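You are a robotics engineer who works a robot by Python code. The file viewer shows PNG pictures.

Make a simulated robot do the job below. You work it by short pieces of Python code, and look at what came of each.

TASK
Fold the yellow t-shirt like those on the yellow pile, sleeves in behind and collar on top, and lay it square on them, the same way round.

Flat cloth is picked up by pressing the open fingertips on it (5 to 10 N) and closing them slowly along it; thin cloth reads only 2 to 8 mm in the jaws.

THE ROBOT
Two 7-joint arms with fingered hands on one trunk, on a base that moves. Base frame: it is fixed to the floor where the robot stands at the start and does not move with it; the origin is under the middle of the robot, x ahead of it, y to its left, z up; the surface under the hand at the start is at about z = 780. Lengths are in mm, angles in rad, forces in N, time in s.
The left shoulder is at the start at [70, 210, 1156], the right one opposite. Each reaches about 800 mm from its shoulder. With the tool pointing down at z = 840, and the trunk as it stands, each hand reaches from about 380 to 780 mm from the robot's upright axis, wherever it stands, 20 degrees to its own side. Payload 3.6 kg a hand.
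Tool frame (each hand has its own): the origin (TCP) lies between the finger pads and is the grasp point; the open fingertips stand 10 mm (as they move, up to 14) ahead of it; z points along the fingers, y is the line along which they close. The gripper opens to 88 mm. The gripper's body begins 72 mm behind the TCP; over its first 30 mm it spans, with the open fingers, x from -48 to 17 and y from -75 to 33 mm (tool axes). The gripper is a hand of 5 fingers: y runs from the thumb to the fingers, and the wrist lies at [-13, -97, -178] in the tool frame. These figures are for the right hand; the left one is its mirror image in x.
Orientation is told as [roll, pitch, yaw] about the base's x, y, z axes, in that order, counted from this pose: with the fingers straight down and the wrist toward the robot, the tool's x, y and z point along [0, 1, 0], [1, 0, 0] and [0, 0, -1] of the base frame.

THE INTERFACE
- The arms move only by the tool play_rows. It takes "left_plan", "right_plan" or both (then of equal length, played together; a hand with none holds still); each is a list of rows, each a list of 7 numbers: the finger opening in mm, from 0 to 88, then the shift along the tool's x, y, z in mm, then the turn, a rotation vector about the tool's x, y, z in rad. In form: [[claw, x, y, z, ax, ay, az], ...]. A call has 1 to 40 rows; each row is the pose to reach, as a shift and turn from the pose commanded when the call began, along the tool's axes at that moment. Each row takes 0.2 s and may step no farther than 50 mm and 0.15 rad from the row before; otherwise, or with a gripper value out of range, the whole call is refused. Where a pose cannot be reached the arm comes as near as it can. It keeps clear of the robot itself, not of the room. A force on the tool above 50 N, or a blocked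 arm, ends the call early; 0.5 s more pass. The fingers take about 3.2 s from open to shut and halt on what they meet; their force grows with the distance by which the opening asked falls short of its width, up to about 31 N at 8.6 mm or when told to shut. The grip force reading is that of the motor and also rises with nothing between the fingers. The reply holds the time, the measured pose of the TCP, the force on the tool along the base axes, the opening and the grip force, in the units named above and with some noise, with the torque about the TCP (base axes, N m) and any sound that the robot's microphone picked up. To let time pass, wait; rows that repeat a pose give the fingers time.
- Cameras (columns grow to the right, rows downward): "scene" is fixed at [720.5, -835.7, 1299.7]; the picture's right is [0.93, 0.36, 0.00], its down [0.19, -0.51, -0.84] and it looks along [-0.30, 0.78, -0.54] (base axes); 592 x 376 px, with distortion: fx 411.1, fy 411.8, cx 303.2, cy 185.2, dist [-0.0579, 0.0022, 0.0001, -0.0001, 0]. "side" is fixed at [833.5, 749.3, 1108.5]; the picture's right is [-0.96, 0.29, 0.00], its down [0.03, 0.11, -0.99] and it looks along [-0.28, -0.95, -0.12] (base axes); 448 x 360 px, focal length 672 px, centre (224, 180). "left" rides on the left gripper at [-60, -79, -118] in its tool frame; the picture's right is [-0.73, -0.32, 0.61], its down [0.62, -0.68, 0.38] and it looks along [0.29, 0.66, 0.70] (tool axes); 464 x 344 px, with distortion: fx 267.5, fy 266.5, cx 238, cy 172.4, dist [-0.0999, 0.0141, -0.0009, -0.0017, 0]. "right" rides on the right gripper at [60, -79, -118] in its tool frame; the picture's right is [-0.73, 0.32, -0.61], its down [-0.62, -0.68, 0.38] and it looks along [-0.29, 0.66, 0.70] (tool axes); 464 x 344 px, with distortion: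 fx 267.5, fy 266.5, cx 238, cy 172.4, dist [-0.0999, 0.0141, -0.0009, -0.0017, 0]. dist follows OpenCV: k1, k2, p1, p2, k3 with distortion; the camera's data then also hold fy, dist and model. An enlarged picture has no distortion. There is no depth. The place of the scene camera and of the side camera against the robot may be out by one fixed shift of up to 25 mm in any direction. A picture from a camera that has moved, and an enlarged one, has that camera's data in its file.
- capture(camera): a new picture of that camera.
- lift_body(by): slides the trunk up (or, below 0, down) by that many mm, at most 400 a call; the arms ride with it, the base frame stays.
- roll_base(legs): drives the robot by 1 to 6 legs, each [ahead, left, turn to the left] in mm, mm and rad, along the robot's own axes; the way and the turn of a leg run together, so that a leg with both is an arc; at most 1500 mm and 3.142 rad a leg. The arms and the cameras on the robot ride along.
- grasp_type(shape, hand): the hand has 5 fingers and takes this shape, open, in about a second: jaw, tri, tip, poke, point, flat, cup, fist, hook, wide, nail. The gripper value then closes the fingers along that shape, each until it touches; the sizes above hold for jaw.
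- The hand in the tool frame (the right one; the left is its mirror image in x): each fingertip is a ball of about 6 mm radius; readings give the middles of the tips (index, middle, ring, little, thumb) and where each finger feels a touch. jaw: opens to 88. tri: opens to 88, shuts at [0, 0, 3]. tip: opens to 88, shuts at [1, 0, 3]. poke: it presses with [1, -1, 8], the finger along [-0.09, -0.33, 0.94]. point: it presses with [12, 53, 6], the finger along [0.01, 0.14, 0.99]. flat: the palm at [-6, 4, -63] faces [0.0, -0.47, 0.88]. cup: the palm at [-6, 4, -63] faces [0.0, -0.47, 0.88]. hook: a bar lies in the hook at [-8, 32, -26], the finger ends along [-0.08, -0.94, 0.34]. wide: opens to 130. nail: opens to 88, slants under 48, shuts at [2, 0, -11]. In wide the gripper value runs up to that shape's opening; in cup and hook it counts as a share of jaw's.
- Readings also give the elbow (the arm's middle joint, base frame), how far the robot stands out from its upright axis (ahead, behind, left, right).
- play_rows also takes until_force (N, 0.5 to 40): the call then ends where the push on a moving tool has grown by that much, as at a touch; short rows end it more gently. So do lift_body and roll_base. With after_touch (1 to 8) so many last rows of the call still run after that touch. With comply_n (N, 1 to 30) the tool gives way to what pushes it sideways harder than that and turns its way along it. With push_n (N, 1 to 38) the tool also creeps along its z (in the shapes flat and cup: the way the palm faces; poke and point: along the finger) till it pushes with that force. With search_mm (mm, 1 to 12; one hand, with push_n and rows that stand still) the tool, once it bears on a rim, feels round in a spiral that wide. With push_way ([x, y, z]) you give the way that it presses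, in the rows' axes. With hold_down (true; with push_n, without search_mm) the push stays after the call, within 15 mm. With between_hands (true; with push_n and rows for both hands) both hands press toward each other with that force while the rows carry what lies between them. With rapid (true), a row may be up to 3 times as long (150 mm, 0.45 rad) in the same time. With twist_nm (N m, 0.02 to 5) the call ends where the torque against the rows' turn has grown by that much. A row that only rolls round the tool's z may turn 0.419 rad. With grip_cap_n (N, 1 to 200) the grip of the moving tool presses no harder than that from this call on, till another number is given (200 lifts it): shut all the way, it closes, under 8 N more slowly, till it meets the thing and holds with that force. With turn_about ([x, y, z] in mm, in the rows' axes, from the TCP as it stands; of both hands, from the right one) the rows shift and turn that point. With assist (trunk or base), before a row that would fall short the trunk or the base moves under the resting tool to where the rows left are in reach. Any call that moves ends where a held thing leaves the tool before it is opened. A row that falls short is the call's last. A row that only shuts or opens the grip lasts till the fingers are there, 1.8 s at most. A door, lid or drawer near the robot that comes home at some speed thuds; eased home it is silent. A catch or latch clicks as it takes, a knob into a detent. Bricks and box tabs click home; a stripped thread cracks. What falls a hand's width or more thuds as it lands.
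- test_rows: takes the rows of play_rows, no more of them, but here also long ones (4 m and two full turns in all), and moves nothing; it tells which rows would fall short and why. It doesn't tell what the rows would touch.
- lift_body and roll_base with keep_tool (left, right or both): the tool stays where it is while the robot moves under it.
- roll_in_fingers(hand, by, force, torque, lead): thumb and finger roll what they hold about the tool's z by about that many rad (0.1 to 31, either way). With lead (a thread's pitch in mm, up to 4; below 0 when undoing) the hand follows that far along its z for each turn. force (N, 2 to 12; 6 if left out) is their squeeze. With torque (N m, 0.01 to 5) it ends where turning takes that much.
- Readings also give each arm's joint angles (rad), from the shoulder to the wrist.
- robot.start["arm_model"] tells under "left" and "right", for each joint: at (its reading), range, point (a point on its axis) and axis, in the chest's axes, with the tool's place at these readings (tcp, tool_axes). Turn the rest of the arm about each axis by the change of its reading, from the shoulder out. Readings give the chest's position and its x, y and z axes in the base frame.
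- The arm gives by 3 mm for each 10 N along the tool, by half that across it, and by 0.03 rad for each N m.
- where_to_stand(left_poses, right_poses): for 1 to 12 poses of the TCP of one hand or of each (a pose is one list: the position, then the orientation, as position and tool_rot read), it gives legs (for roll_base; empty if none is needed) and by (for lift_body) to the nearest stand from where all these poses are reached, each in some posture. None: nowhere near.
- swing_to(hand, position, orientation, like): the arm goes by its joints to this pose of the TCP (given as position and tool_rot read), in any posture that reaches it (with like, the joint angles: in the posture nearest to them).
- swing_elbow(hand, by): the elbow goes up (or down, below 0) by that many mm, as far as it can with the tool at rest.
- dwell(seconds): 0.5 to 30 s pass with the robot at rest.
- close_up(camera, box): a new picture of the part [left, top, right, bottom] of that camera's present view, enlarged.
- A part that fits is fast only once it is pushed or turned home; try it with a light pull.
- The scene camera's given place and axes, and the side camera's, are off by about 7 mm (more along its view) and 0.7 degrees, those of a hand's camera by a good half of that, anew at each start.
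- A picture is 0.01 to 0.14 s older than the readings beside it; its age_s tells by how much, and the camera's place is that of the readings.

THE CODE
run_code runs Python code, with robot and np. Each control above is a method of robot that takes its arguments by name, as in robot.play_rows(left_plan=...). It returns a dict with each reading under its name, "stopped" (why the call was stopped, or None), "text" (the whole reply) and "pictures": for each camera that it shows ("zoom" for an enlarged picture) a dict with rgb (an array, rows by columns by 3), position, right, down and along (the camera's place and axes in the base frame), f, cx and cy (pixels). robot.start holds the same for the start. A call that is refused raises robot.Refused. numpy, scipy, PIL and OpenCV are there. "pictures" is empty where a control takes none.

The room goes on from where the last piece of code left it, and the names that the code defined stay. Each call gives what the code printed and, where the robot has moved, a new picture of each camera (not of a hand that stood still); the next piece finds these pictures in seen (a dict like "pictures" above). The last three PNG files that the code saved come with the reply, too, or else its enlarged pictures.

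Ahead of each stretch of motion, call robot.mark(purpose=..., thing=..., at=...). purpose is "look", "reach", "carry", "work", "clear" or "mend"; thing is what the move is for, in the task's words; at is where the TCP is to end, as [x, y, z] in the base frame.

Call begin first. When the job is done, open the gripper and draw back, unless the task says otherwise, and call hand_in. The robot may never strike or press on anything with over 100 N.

Request:
begin()

```text
The code runs in /workdir/runs/start0.
clock: 0.0
left_position: [566.4, -52.0, 1105.3]
left_tool_rot: [0.002, 0.002, 0.0]
left_ft_force: [0.0, 0.0, 0.0]
left_torque: [0.0, 0.0, 0.0]
left_opening: 87.6
left_grasp_force: 0.1
left_shape: jaw
left_fingertips: [[-5.4, 49.0, 1.7], [9.7, 50.3, 3.1], [23.0, 50.4, -0.4], [36.2, 47.8, -16.1], [-0.5, -50.4, 0.6]]
left_joint angles: [2.15, 0.122, -1.927, 1.456, 1.545, -1.203, 1.349]
left_elbow: [333.0, 221.0, 1316.0]
right_position: [374.9, -428.0, 1079.1]
right_tool_rot: [-0.003, 0.002, 0.002]
right_ft_force: [0.0, 0.0, 0.0]
right_torque: [0.0, 0.0, 0.0]
right_opening: 87.6
right_grasp_force: 0.0
right_shape: jaw
right_fingertips: [[4.9, 48.9, 2.1], [-9.7, 50.1, 3.2], [-22.5, 50.3, -0.3], [-36.2, 48.0, -15.9], [-1.2, -49.9, 1.4]]
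right_joint angles: [-1.066, 1.304, 1.538, 2.199, 1.497, -1.414, 0.363]
right_elbow: [24.0, -514.0, 1129.0]
trunk travel left (down, up): [-691.0, 249.0]
robot x, y, heading: [1.6, -1.4, 0.001]
stands out: [630.0, 270.0, 290.0, 580.0]
chest position: [2.5, -2.0, 1155.5]
chest axes: [[1.0, 0.0, -0.0021], [0.0, 1.0, 0.0018], [0.0021, -0.0018, 1.0]]
at 0 s; pictures: scene, right, left, side
```

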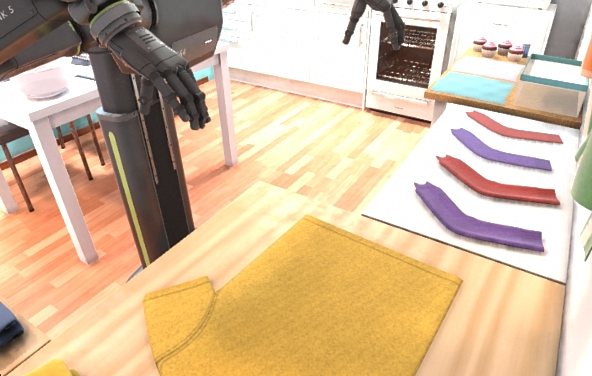

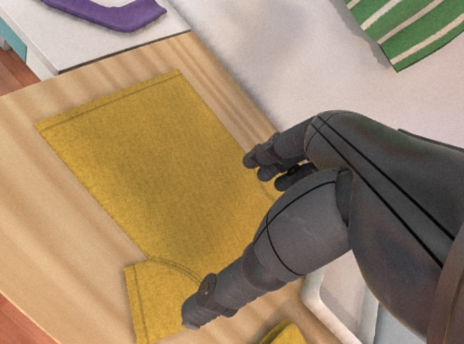

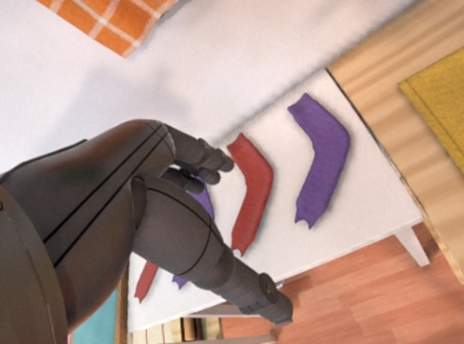

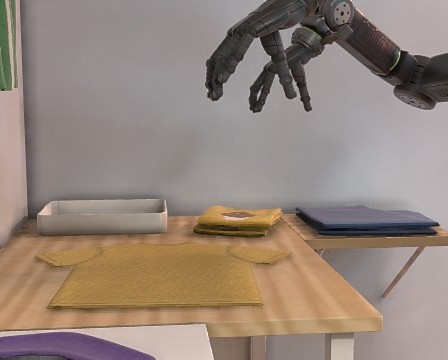

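```python
import numpy as np, cv2, json
from PIL import Image
print(robot.start.keys())
for k,v in robot.start['pictures'].items():
    print(k, {a:(b if a!='rgb' else b.shape) for a,b in v.items()})
print(robot.start['arm_model'])
r1=robot.close_up(camera='side', box=[180,180,320,260])
r2=robot.close_up(camera='side', box=[20,200,320,340])
r3=robot.close_up(camera='scene', box=[0,200,300,376])
```

```text
dict_keys(['stopped', 'text', 'clock', 'left_position', 'left_tool_rot', 'left_ft_force', 'left_torque', 'left_opening', 'left_grasp_force', 'left_shape', 'left_fingertips', 'left_joint angles', 'left_elbow', 'right_position', 'right_tool_rot', 'right_ft_force', 'right_torque', 'right_opening', 'right_grasp_force', 'right_shape', 'right_fingertips', 'right_joint angles', 'right_elbow', 'trunk travel left (down, up)', 'robot x, y, heading', 'stands out', 'chest position', 'chest axes', 'pictures', 'arm_model'])
scene {'position': array([ 720.5, -835.7, 1299.7]), 'right': array([0.9337, 0.3579, 0.    ]), 'down': array([ 0.1944, -0.5071, -0.8397]), 'along': array([-0.3006,  0.7841, -0.5431]), 'f': 411.1, 'cx': 303.2, 'cy': 185.2, 'fy': 411.8, 'dist': array([-0.0579,  0.0022,  0.0001, -0.0001,  0.    ]), 'model': 'radial', 'age_s': 0.066, 'rgb': (376, 592, 3)}
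right {'position': array([ 296. , -368. , 1196.5]), 'right': array([ 0.3259, -0.723 ,  0.6091]), 'down': array([-0.6812, -0.6264, -0.379 ]), 'along': array([ 0.6556, -0.2914, -0.6967]), 'f': 267.5, 'cx': 238.0, 'cy': 172.4, 'fy': 266.5, 'dist': array([-0.0999,  0.0141, -0.0009, -0.0017,  0.    ]), 'model': 'radial', 'age_s': 0.029, 'rgb': (344, 464, 3)}
left {'position': array([ 486.6, -112.4, 1223. ]), 'right': array([-0.3241, -0.7253, -0.6074]), 'down': array([-0.6824,  0.6238, -0.3808]), 'along': array([ 0.6551,  0.291 , -0.6972]), 'f': 267.5, 'cx': 238.0, 'cy': 172.4, 'fy': 266.5, 'dist': array([-0.0999,  0.0141, -0.0009, -0.0017,  0.    ]), 'model': 'radial', 'age_s': 0.043, 'rgb': (344, 464, 3)}
side {'position': array([ 833.5,  749.3, 1108.5]), 'right': array([-0.9584,  0.2854,  0.    ]), 'down': array([ 0.0341,  0.1145, -0.9928]), 'along': array([-0.2834, -0.9515, -0.1194]), 'f': 671.8, 'cx': 224.0, 'cy': 180.0, 'age_s': 0.058, 'rgb': (360, 448, 3)}
{'left': {'at': [2.15007, 0.12287, -1.92615, 1.45491, 1.54392, -1.20271, 1.34914], 'range': [[-1.15192, 2.96706], [-0.40143, 2.56563], [-2.56563, 2.56563], [0.03491, 2.51327], [-2.86234, 2.86234], [-1.41372, 1.41372], [-3.00197, 3.00197]], 'point': [[67.6, 144.4, 0.0], [67.6, 212.3, -0.1], [143.9, 223.7, 50.1], [330.3, 223.1, 160.5], [388.9, 145.0, 162.0], [464.3, -35.3, 130.0], [497.5, -35.4, 86.1]], 'axis': [[0.0, -1.0, 0.0018], [-0.5493, 0.0015, 0.8357], [-0.8294, -0.1235, -0.5449], [0.4793, 0.3439, -0.8075], [-0.3811, 0.9103, 0.1615], [-0.7775, -0.221, -0.5889], [-0.604, 0.0011, 0.797]], 'slides': [False, False, False, False, False, False, False], 'tcp': [561.7, -48.2, -47.6], 'tool_axes': [[-0.0003, 1.0, -0.0016], [1.0, 0.0003, 0.0027], [0.0027, -0.0016, -1.0]]}, 'right': {'at': [-1.0657, 1.30428, 1.53746, 2.19894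, 1.49819, -1.41319, 0.36233], 'range': [[-1.15192, 2.96706], [-0.40143, 2.56563], [-2.56563, 2.56563], [0.03491, 2.51327], [-2.86234, 2.86234], [-1.41372, 1.41372], [-3.00197, 3.00197]], 'point': [[67.6, -140.3, 0.5], [67.6, -208.3, 0.7], [46.4, -297.1, -11.0], [21.9, -511.9, -25.3], [108.6, -506.1, 19.3], [273.0, -435.8, 104.5], [306.2, -436.1, 60.6]], 'axis': [[0.0, -1.0, 0.0018], [-0.4857, 0.0015, 0.8741], [-0.2302, -0.9649, -0.1262], [-0.4573, -0.0072, 0.8893], [0.8303, 0.3547, 0.4299], [0.2845, -0.933, 0.2204], [0.6036, -0.0043, -0.7973]], 'slides': [False, False, False, False, False, False, False], 'tcp': [370.3, -424.3, -73.2], 'tool_axes': [[-0.002, 1.0, -0.0068], [1.0, 0.002, 0.0022], [0.0022, -0.0068, -1.0]]}}
at 0 s; pictures: 002_zoom.png, 003_zoom.png, 004_zoom.png
```

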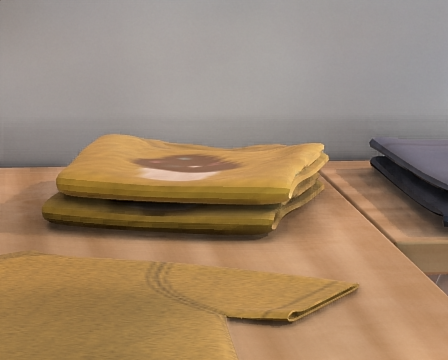

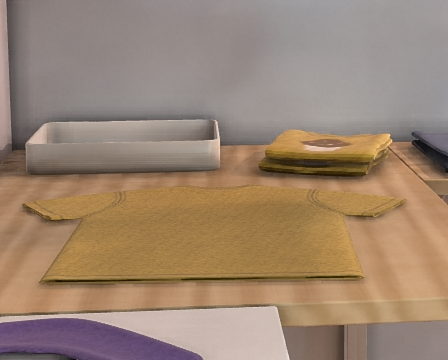

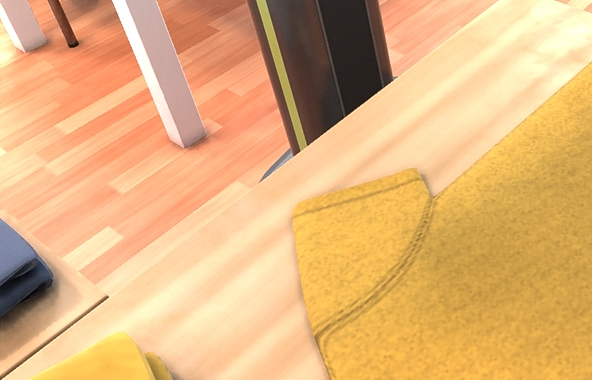

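```python
def camK(c):
    return np.array([[c['f'],0,c['cx']],[0,c.get('fy',c['f']),c['cy']],[0,0,1.]]), np.array(c.get('dist',np.zeros(5)),float)
def camR(c): return np.array([c['right'],c['down'],c['along']],float)
def ray(c,u,v):
    K,d=camK(c)
    p=cv2.undistortPointsIter(np.array([[[u,v]]],float),K,d,None,None,(cv2.TERM_CRITERIA_COUNT|cv2.TERM_CRITERIA_EPS,50,1e-9))[0,0]
    r=camR(c).T@np.array([p[0],p[1],1.]); return r/np.linalg.norm(r)
def hit(c,u,v,z=780):
    r=ray(c,u,v); o=np.array(c['position'],float); return o+r*(z-o[2])/r[2]
def proj(c,P):
    P=np.atleast_2d(np.array(P,float)); K,d=camK(c)
    Q=(P-np.array(c['position'],float))@camR(c).T
    z=Q[:,2]; x=Q[:,0]/z; y=Q[:,1]/z; r2=x*x+y*y
    k1,k2,p1,p2,k3=d
    s=1+k1*r2+k2*r2*r2+k3*r2**3
    xd=x*s+2*p1*x*y+p2*(r2+2*x*x); yd=y*s+p1*(r2+2*y*y)+2*p2*x*y
    out=np.stack([K[0,0]*xd+K[0,2],K[1,1]*yd+K[1,2]],1)
    out[(z<=0)|(r2>2.0)]=-1e4
    return out
def ortho(c,z=780,xr=(250,1100),yr=(-1100,0),s=1.0,grid=50):
    # image: up=+x, left=+y
    H=int((xr[1]-xr[0])*s); W=int((yr[1]-yr[0])*s)
    X=xr[1]-(np.arange(H)+.5)/s; Y=yr[1]-(np.arange(W)+.5)/s
    YY,XX=np.meshgrid(Y,X)
    uv=proj(c,np.stack([XX.ravel(),YY.ravel(),np.full(XX.size,z)],1)).reshape(H,W,2).astype(np.float32)
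    im=cv2.remap(np.ascontiguousarray(c['rgb']),uv[...,0],uv[...,1],cv2.INTER_CUBIC)
    if grid:
        ov=im.copy()
        for x in range(int(np.ceil(xr[0]/grid))*grid,int(xr[1]),grid):
            r=int((xr[1]-x)*s); cv2.line(ov,(0,r),(W,r),(0,0,255),1)
        for y in range(int(np.ceil(yr[0]/grid))*grid,int(yr[1]),grid):
            q=int((yr[1]-y)*s); cv2.line(ov,(q,0),(q,H),(0,0,255),1)
        im=cv2.addWeighted(ov,.3,im,.7,0)
        for x in range(int(np.ceil(xr[0]/grid))*grid,int(xr[1]),grid):
            r=int((xr[1]-x)*s); cv2.putText(im,str(x),(2,r-2),0,.38,(0,90,255),1,cv2.LINE_AA)
        for y in range(int(np.ceil(yr[0]/grid))*grid,int(yr[1]),grid):
            q=int((yr[1]-y)*s); cv2.putText(im,str(y),(q+2,12),0,.38,(0,90,255),1,cv2.LINE_AA)
    return im
def save(im,n): Image.fromarray(im).save(n)
P0=robot.start['pictures']
save(ortho(P0['scene'],yr=(-1000,100)),'o_scene.png')
save(ortho(P0['right'],yr=(-1000,100)),'o_right.png')
save(ortho(P0['side'],yr=(-1000,100)),'o_side.png')
```

```text
at 0 s; pictures: o_scene.png, o_right.png, o_side.png
```

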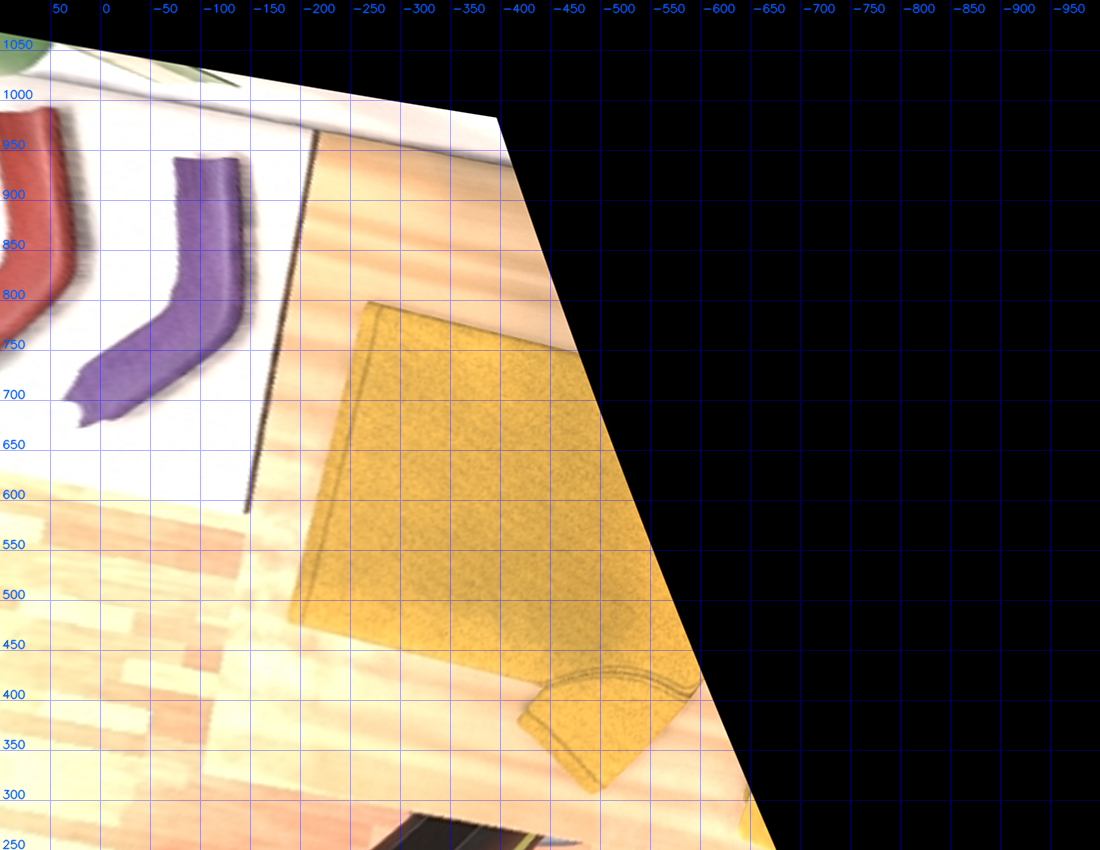

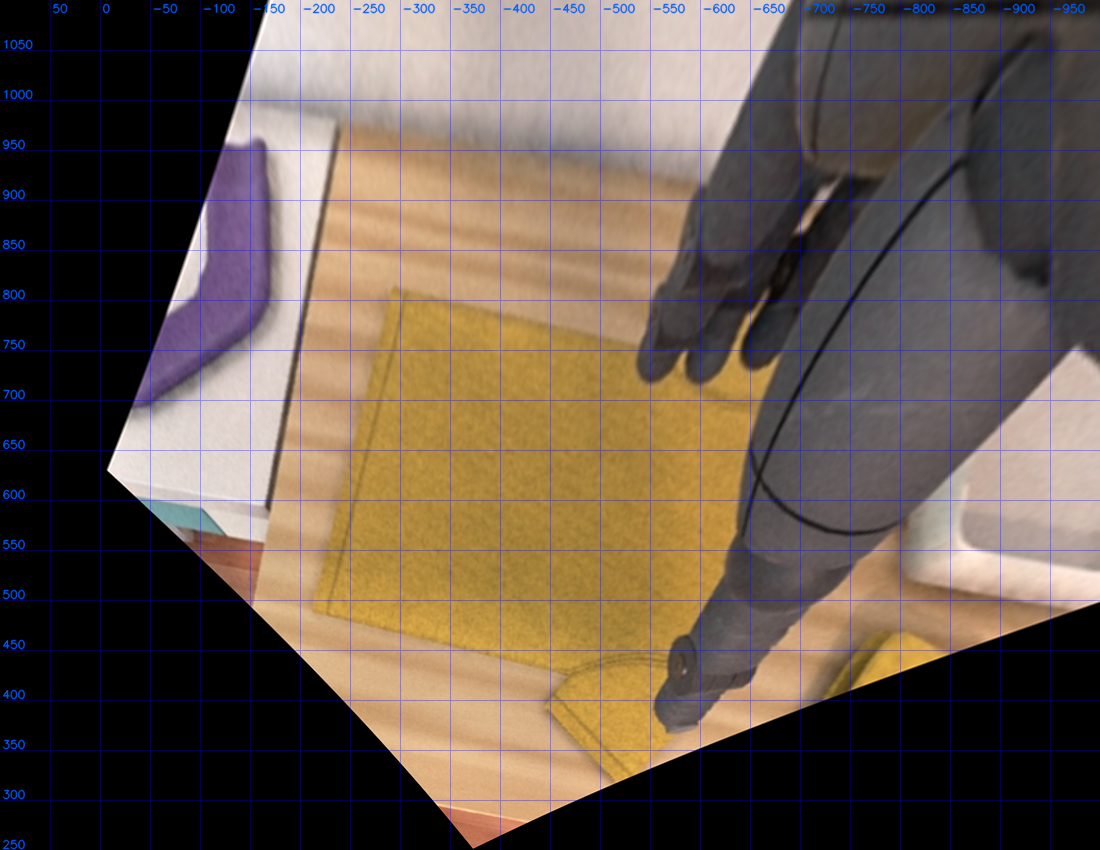

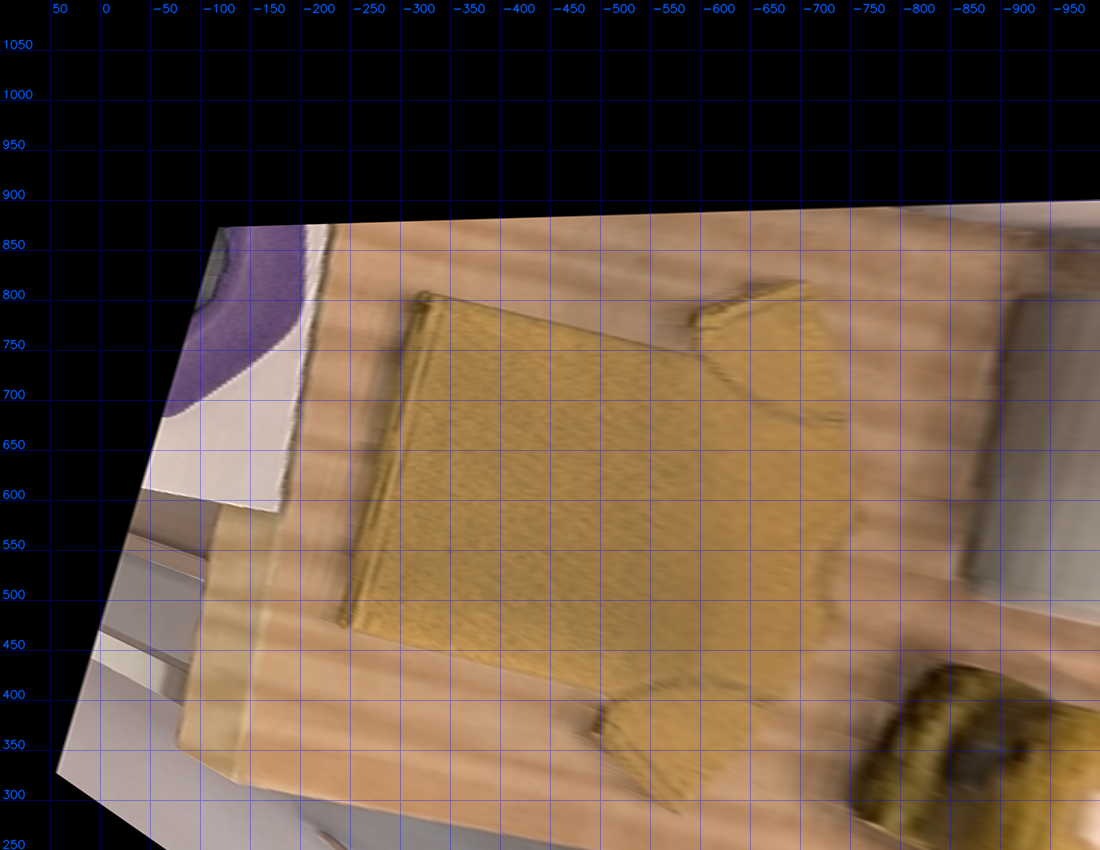

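```python
r1=robot.close_up(camera='side', box=[188,195,290,245])
r2=robot.close_up(camera='side', box=[235,195,295,243])
r3=robot.close_up(camera='right', box=[230,270,330,344])
print({a:(b if a!='rgb' else b.shape) for a,b in r1['pictures']['zoom'].items()})
```

```text
{'position': array([ 833.5,  749.3, 1108.5]), 'right': array([-0.9584,  0.2854,  0.    ]), 'down': array([ 0.0341,  0.1145, -0.9928]), 'along': array([-0.2834, -0.9515, -0.1194]), 'f': 2950.5, 'cx': 158.1, 'cy': 4.3, 'age_s': 0.058, 'rgb': (360, 448, 3)}
at 0 s; pictures: 005_zoom.png, 006_zoom.png, 007_zoom.png
```

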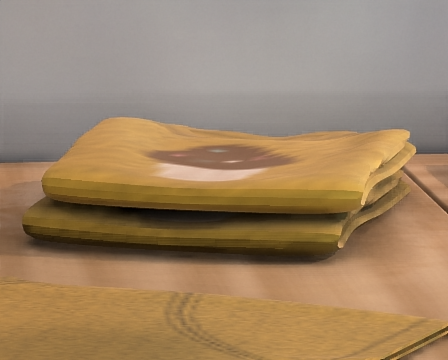

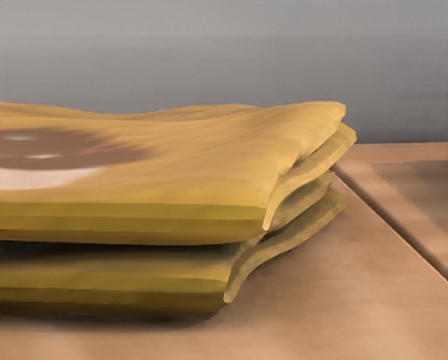

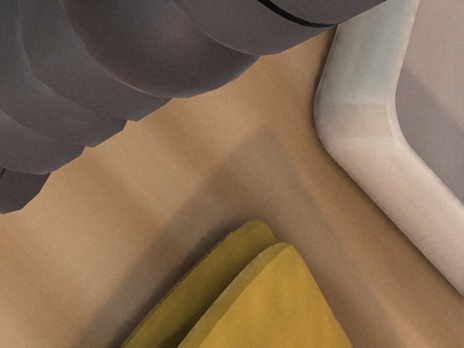

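```python
r1=robot.close_up(camera='side', box=[220,235,300,299])
r2=robot.close_up(camera='side', box=[110,215,230,290])
r3=robot.close_up(camera='side', box=[28,240,128,320])
```

```text
at 0 s; pictures: 008_zoom.png, 009_zoom.png, 010_zoom.png
```

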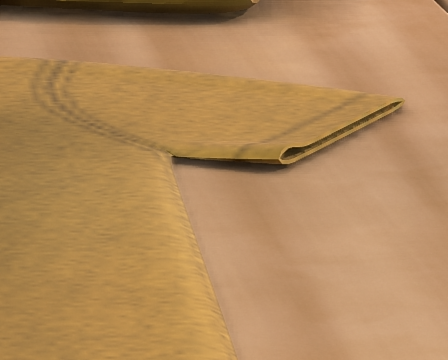

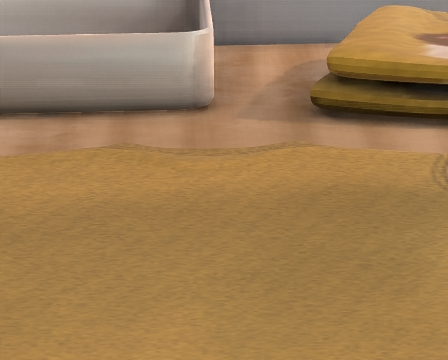

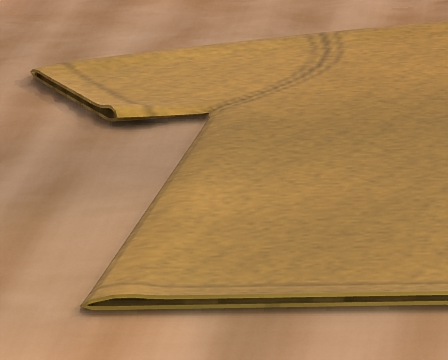

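```python
r1=robot.close_up(camera='side', box=[260,180,448,360])
r2=robot.close_up(camera='scene', box=[0,0,300,300])
save(ortho(P0['side'],xr=(-300,1000),yr=(-1400,0),s=0.75,grid=100),'o_side.png')
save(r1['pictures']['zoom']['rgb'],'z1.png'); save(r2['pictures']['zoom']['rgb'],'z2.png')
```

```text
at 0 s; pictures: o_side.png, z1.png, z2.png
```

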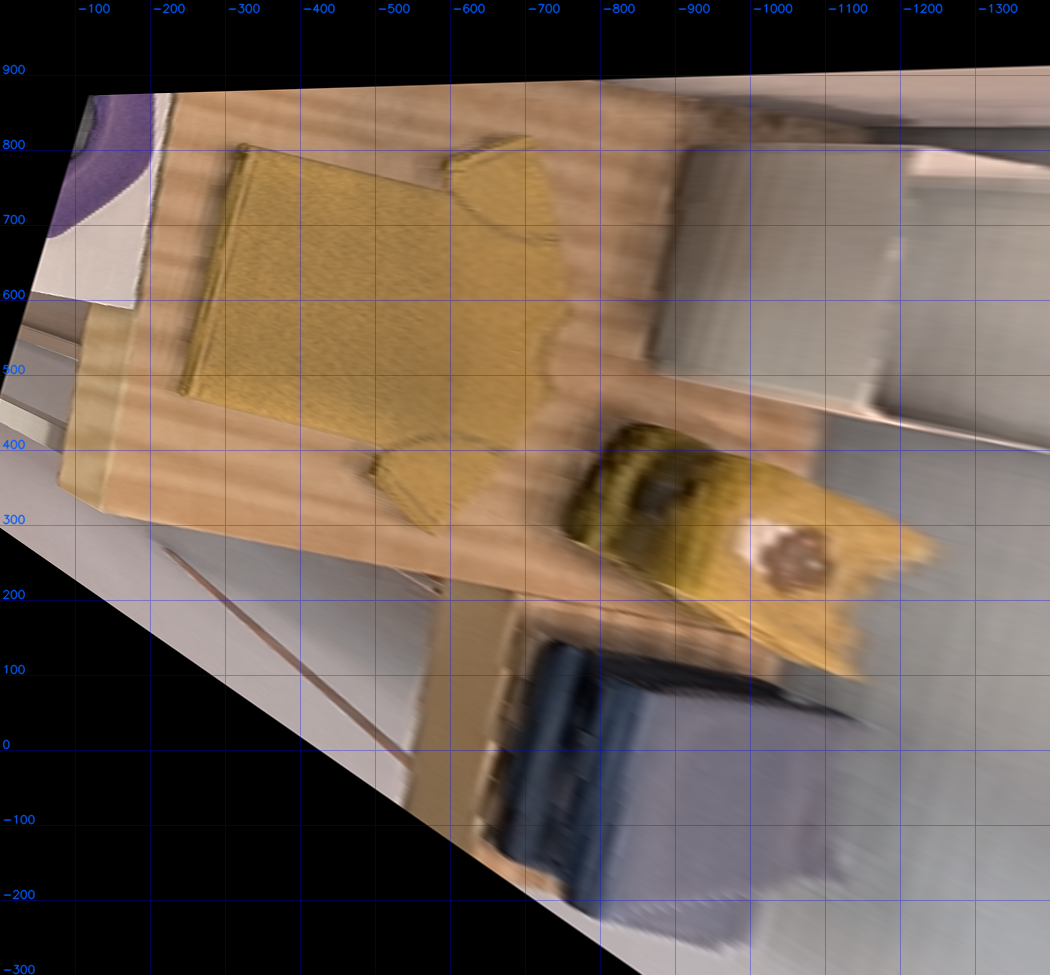

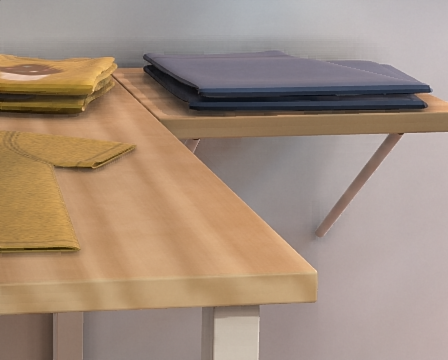

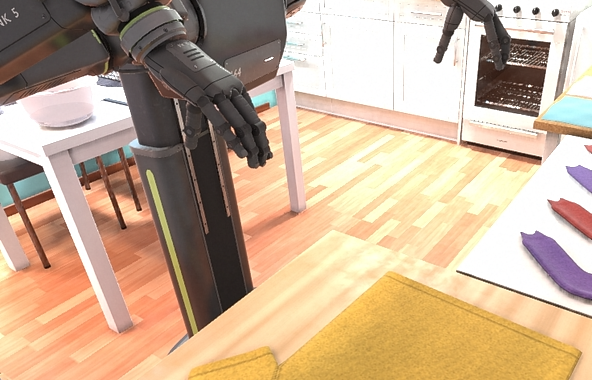

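```python
import time
SZ={'scene':(592,376),'side':(448,360),'left':(464,344),'right':(464,344)}
def tiles(cam,n=3,box=None):
    W,H=SZ[cam]; out=[]
    x0,y0,x1,y1=box or (0,0,W,H)
    for i in range(n):
        for j in range(n):
            b=[max(0,x0+(x1-x0)*i/n-6),max(0,y0+(y1-y0)*j/n-6),min(W,x0+(x1-x0)*(i+1)/n+6),min(H,y0+(y1-y0)*(j+1)/n+6)]
            out.append(robot.close_up(camera=cam,box=[int(v) for v in b])['pictures']['zoom'])
    return out
def orthoT(ts,z=780,xr=(250,1100),yr=(-1100,0),s=1.0,grid=50,frame=None):
    H=int((xr[1]-xr[0])*s); W=int((yr[1]-yr[0])*s)
    X=xr[1]-(np.arange(H)+.5)/s; Y=yr[1]-(np.arange(W)+.5)/s
    YY,XX=np.meshgrid(Y,X)
    P=np.stack([XX.ravel(),YY.ravel(),np.full(XX.size,float(z))],1)
    if frame is not None: P=frame(P)
    im=np.zeros((H,W,3),np.uint8); best=np.zeros((H,W))
    for c in ts:
        uv=proj(c,P).reshape(H,W,2).astype(np.float32); h,w=c['rgb'].shape[:2]
        m=np.minimum(np.minimum(uv[...,0],w-1-uv[...,0]),np.minimum(uv[...,1],h-1-uv[...,1]))
        t=cv2.remap(np.ascontiguousarray(c['rgb']),uv[...,0],uv[...,1],cv2.INTER_LINEAR)
        k=m>best; im[k]=t[k]; best[k]=m[k]
    if grid:
        ov=im.copy()
        for x in range(int(np.ceil(xr[0]/grid))*grid,int(xr[1]),grid):
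            r=int((xr[1]-x)*s); cv2.line(ov,(0,r),(W,r),(0,0,255),1)
        for y in range(int(np.ceil(yr[0]/grid))*grid,int(yr[1]),grid):
            q=int((yr[1]-y)*s); cv2.line(ov,(q,0),(q,H),(0,0,255),1)
        im=cv2.addWeighted(ov,.25,im,.75,0)
        for x in range(int(np.ceil(xr[0]/grid))*grid,int(xr[1]),grid):
            r=int((xr[1]-x)*s); cv2.putText(im,str(x),(2,r-2),0,.38,(0,90,255),1,cv2.LINE_AA)
        for y in range(int(np.ceil(yr[0]/grid))*grid,int(yr[1]),grid):
            q=int((yr[1]-y)*s); cv2.putText(im,str(y),(q+2,12),0,.38,(0,90,255),1,cv2.LINE_AA)
    return im
t0=time.time()
TR0=tiles('right',3); TS0=tiles('scene',2,(0,160,592,376)); TL0=tiles('left',2,(232,0,464,300))
print(time.time()-t0)
save(orthoT(TR0,783,xr=(200,1000),yr=(-950,-50),s=1.25),'a.png')
save(orthoT(TS0,783,xr=(200,1000),yr=(-950,-50),s=1.25),'b.png')
save(orthoT(TL0,783,xr=(200,1000),yr=(-950,-50),s=1.25),'c.png')
```

```text
4.9736857414245605
at 0 s; pictures: a.png, b.png, c.png
```

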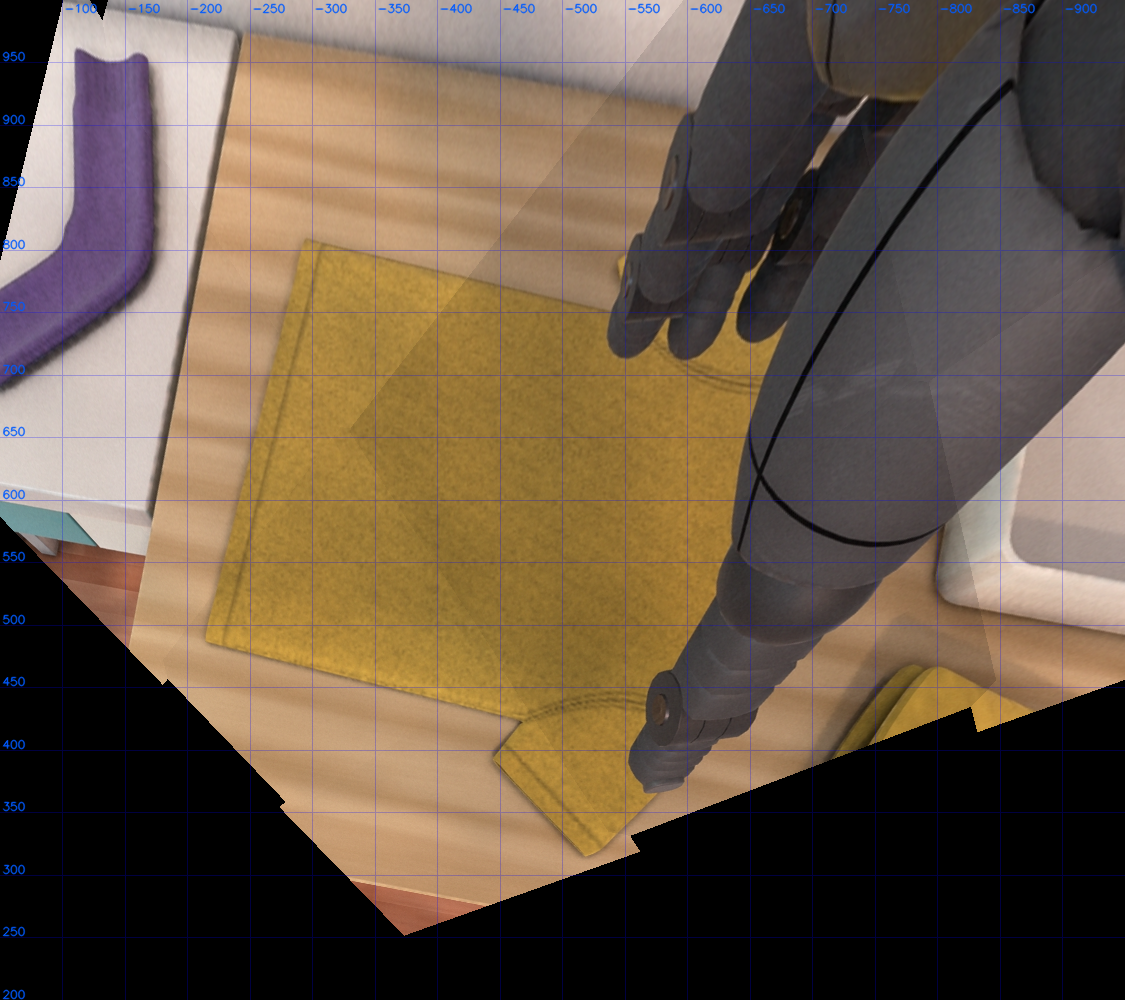

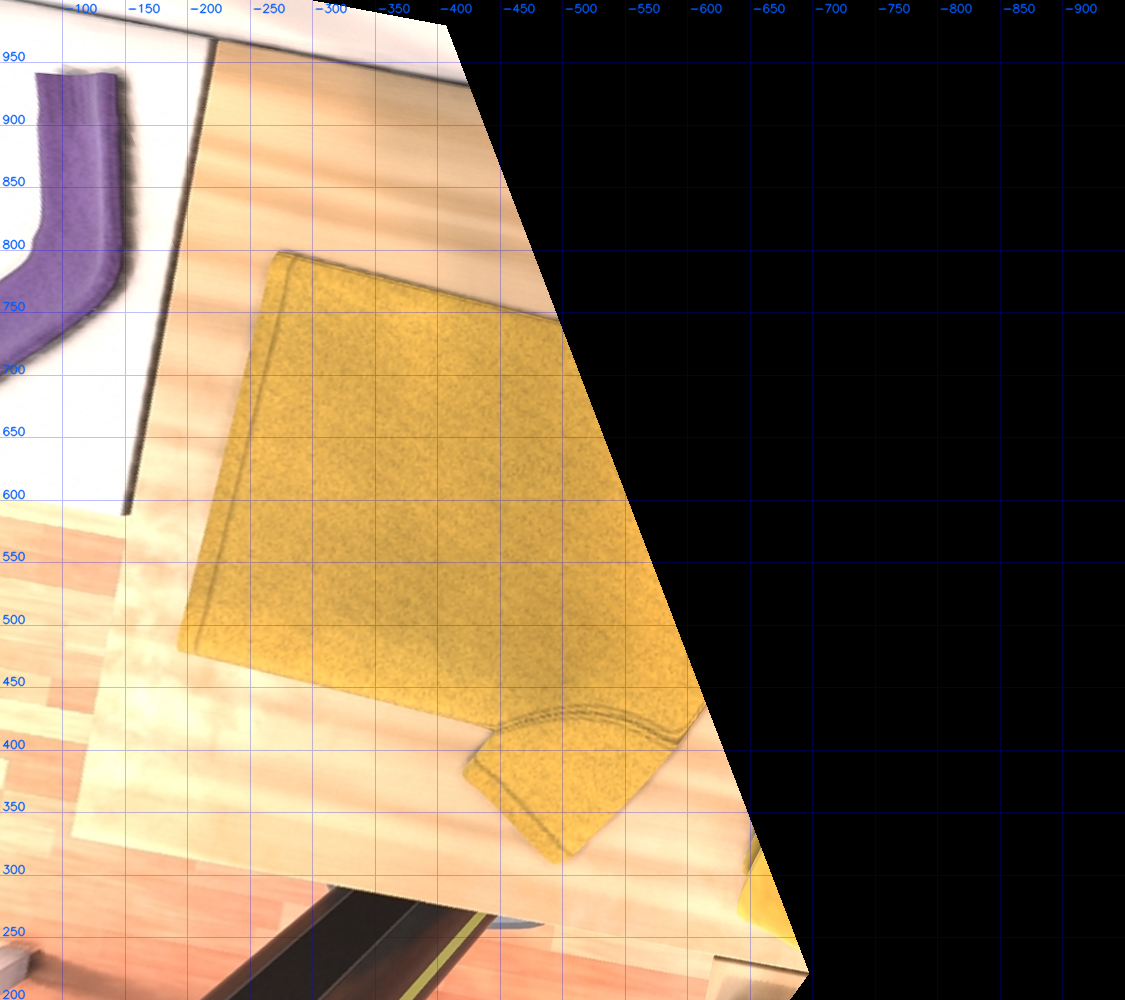

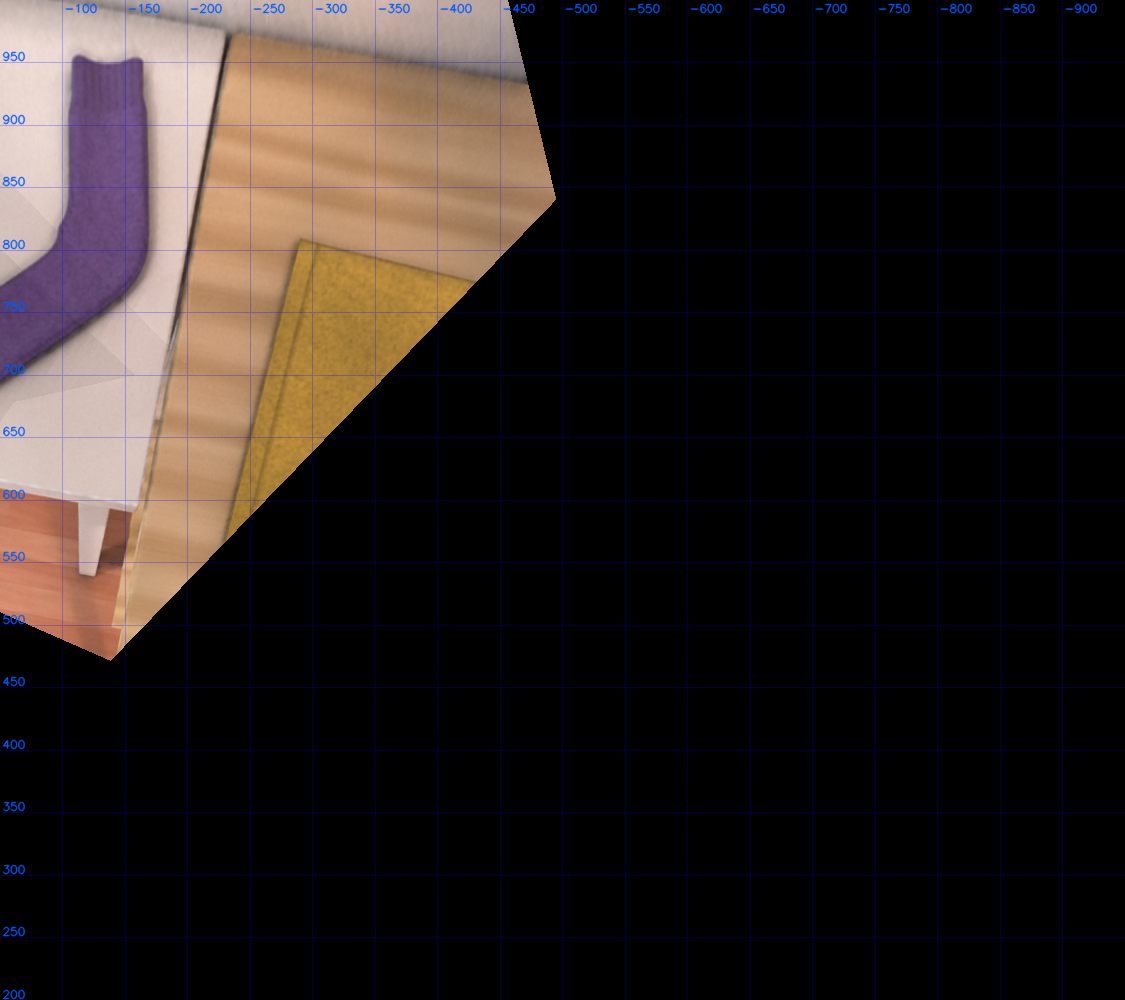

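```python
from scipy.optimize import least_squares
from scipy.spatial.transform import Rotation as Rot
TSd0=tiles('side',3,(0,180,448,360))
def mosaic(ts,base,box,k):
    x0,y0,x1,y1=box; W=int((x1-x0)*k); H=int((y1-y0)*k)
    U,V=np.meshgrid(x0+(np.arange(W)+.5)/k-.5,y0+(np.arange(H)+.5)/k-.5)
    d=np.stack([(U-base['cx'])/base['f'],(V-base['cy'])/base['f'],np.ones_like(U)],-1).reshape(-1,3)@camR(base)
    im=np.zeros((H,W,3),np.uint8); best=np.zeros((H,W))
    for c in ts:
        uv=proj(c,np.array(c['position'])+1000*d).reshape(H,W,2).astype(np.float32); h,w=c['rgb'].shape[:2]
        m=np.minimum(np.minimum(uv[...,0],w-1-uv[...,0]),np.minimum(uv[...,1],h-1-uv[...,1]))
        t=cv2.remap(np.ascontiguousarray(c['rgb']),uv[...,0],uv[...,1],cv2.INTER_CUBIC)
        kk=m>best; im[kk]=t[kk]; best[kk]=m[kk]
    return im
save(mosaic(TSd0,P0['side'],(0,180,448,360),3),'a.png')
```

```text
at 0 s; pictures: a.png
```

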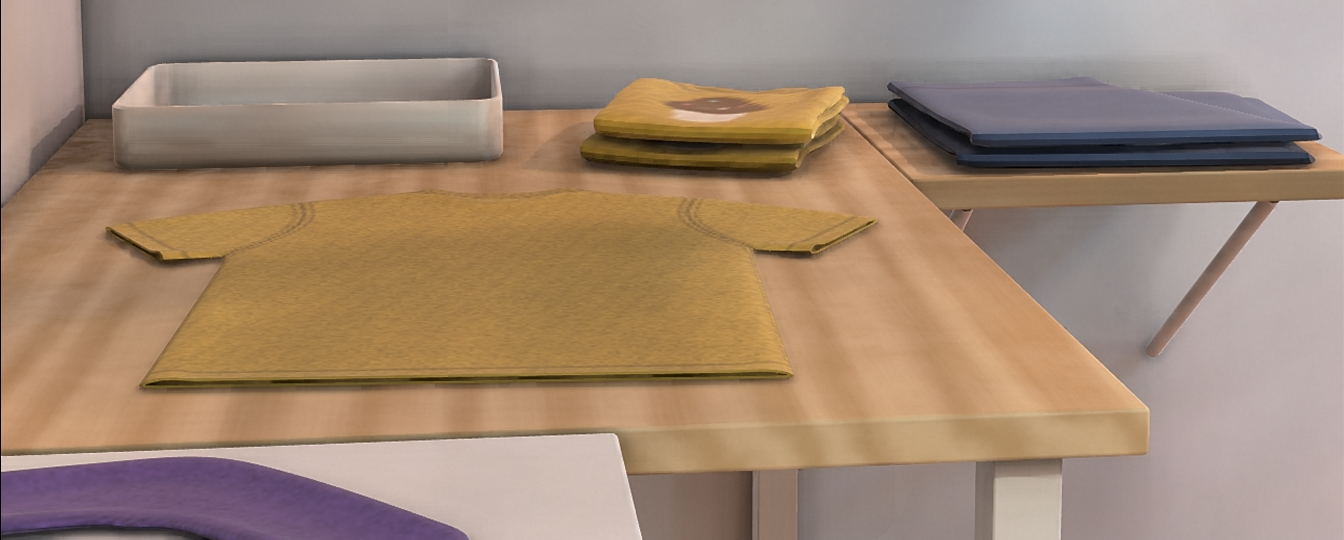

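```python
def adj(c,p):
    d=dict(c); R=Rot.from_rotvec(p[3:]).as_matrix()
    d['position']=np.array(c['position'])+p[:3]
    for k in('right','down','along'): d[k]=R@np.array(c[k])
    return d
sp=lambda u,v:((u+.5)/3-.5,180+(v+.5)/3-.5)
pts={'nh':(487,-214,783),'fh':(808.5,-292,783),'na':(423,-467,784),'nsl':(392,-444,783),'nst':(314,-520,783),'wt':(590,-163,780),'fsl':(790,-543,783),'tc':(339,-129,780),'shelf':(243,-643,780)}
sidepx={'nh':sp(794,376),'fh':sp(139,386),'na':sp(753,249),'nsl':sp(812,251),'nst':sp(878,220),'wt':sp(617,434),'fsl':sp(163,259),'tc':sp(1149,409),'shelf':sp(915,181)}
# scene pixel from ortho b
def sc(r,c_): return proj(P0['scene'],[1000-r/1.25,-50-c_/1.25,783])[0]
scpx={'nh':sc(651,179),'fh':sc(251,277),'na':sc(729,496),'nsl':sc(773,463),'nst':sc(864,558),'wt':sc(515,124),'tc':sc(836,71),'shelf':sc(956,714)}
def fit(c,px,w):
    def f(p):
        d=adj(c,p); r=[(proj(d,pts[k])[0]-px[k])/w for k in px]
        return np.concatenate(r+[p[:3]/18,p[3:]/0.012])
    s=least_squares(f,np.zeros(6),x_scale=[10,10,10,.01,.01,.01]); return s.x
pS=fit(P0['scene'],scpx,1.0); pD=fit(P0['side'],sidepx,.7)
print(pS,pD)
for k in scpx: print(k,(hit(adj(P0['scene'],pS),*scpx[k],pts[k][2])-pts[k]).round(1),(hit(adj(P0['side'],pD),*sidepx[k],pts[k][2])-pts[k]).round(1))
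H0=np.array([647.7,-253.,0]); a0=np.radians(-13.65)
U0=np.array([np.cos(a0),np.sin(a0),0]); V0=np.array([-np.sin(a0),np.cos(a0),0])
def S2B(P):
    P=np.array(P,float); return H0+P[...,0:1]*U0+P[...,1:2]*V0+P[...,2:3]*np.array([0,0,1.])
def B2S(P):
    P=np.array(P,float)-H0; return np.stack([P@U0,P@V0,P[...,2]],-1)
cs=adj(P0['side'],pD)
for n,(u,v,z) in {'fst':(106,230,783),'neckF':(425,191,785),'neckN':(565,189,785),'neckC':(495,198,785),'shF':(308,202,785),'shN':(690,198,785),'nst':(878,220,783),
  'pileBL':(584,160,783),'pileBR':(797,168,783),'tray':(500,160,780),'trayL':(117,167,780),'back':(540,110,780)}.items():
    P=hit(cs,*sp(u,v),z); print(n,P.round(),B2S(P).round())
for z in (815,820,825,830,835):
    print(z,[ (hit(cs,*sp(u,v),z)[:2].round()) for u,v in[(594,120),(815,128),(843,87),(640,78)]])
save(orthoT([adj(t,pD) for t in TSd0],785,xr=(-450,350),yr=(-850,100),s=1.2,frame=S2B),'a.png')
save(orthoT([adj(t,pD) for t in TSd0],822,xr=(-450,50),yr=(-850,-350),s=2,frame=S2B),'b.png')
```

```text
[ 5.18539875e+00 -2.11787300e+01  2.79401699e+00 -1.15872737e-03
 -6.59436501e-03  1.99677534e-03] [-1.21990245e+01 -2.79993794e+01 -7.54704737e+00  6.33031363e-03
 -1.39473804e-03  8.61602176e-03]
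nh [-0.7 -0.9  0. ] [ 0. -1.  0.]
fh [-1.5  1.7  0. ] [-1.2  1.9  0. ]
na [ 2.  -2.6  0. ] [3.3 2.6 0. ]
nsl [-2.7  1.3  0. ] [-1.3 -8.9  0. ]
nst [3.  0.9 0. ] [5.  0.1 0. ]
wt [ 4.1 -2.8  0. ] [ 3.2 -0.9  0. ]
tc [-2.5  3.   0. ] [-4.2  1.9  0. ]
shelf [-1.8  0.1  0. ] [-1.6  3.3  0. ]
fst [ 820. -634.  783.] [ 258. -330.  783.]
neckF [ 600. -684.  785.] [  56. -430.  785.]
neckN [ 503. -663.  785.] [ -44. -433.  785.]
neckC [ 556. -648.  785.] [   5. -405.  785.]
shF [ 684. -672.  785.] [ 134. -398.  785.]
shN [ 425. -610.  785.] [-133. -400.  785.]
nst [ 319. -520.  783.] [-256. -337.  783.]
pileBL [ 463. -768.  783.] [ -58. -544.  783.]
pileBR [ 315. -694.  783.] [-219. -507.  783.]
tray [ 523. -800.  780.] [   8. -561.  780.]
trayL [ 810. -855.  780.] [ 300. -546.  780.]
back [  446. -1004.   780.] [ -19. -777.  780.]
815 [array([ 456., -762.]), array([ 304., -685.]), array([ 218., -851.]), array([ 371., -943.])]
820 [array([ 463., -736.]), array([ 313., -660.]), array([ 229., -824.]), array([ 379., -914.])]
825 [array([ 469., -711.]), array([ 322., -636.]), array([ 239., -796.]), array([ 386., -885.])]
830 [array([ 476., -685.]), array([ 331., -611.]), array([ 250., -769.]), array([ 394., -856.])]
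835 [array([ 482., -659.]), array([ 340., -587.]), array([ 260., -741.]), array([ 402., -827.])]
at 0 s; pictures: a.png, b.png
```

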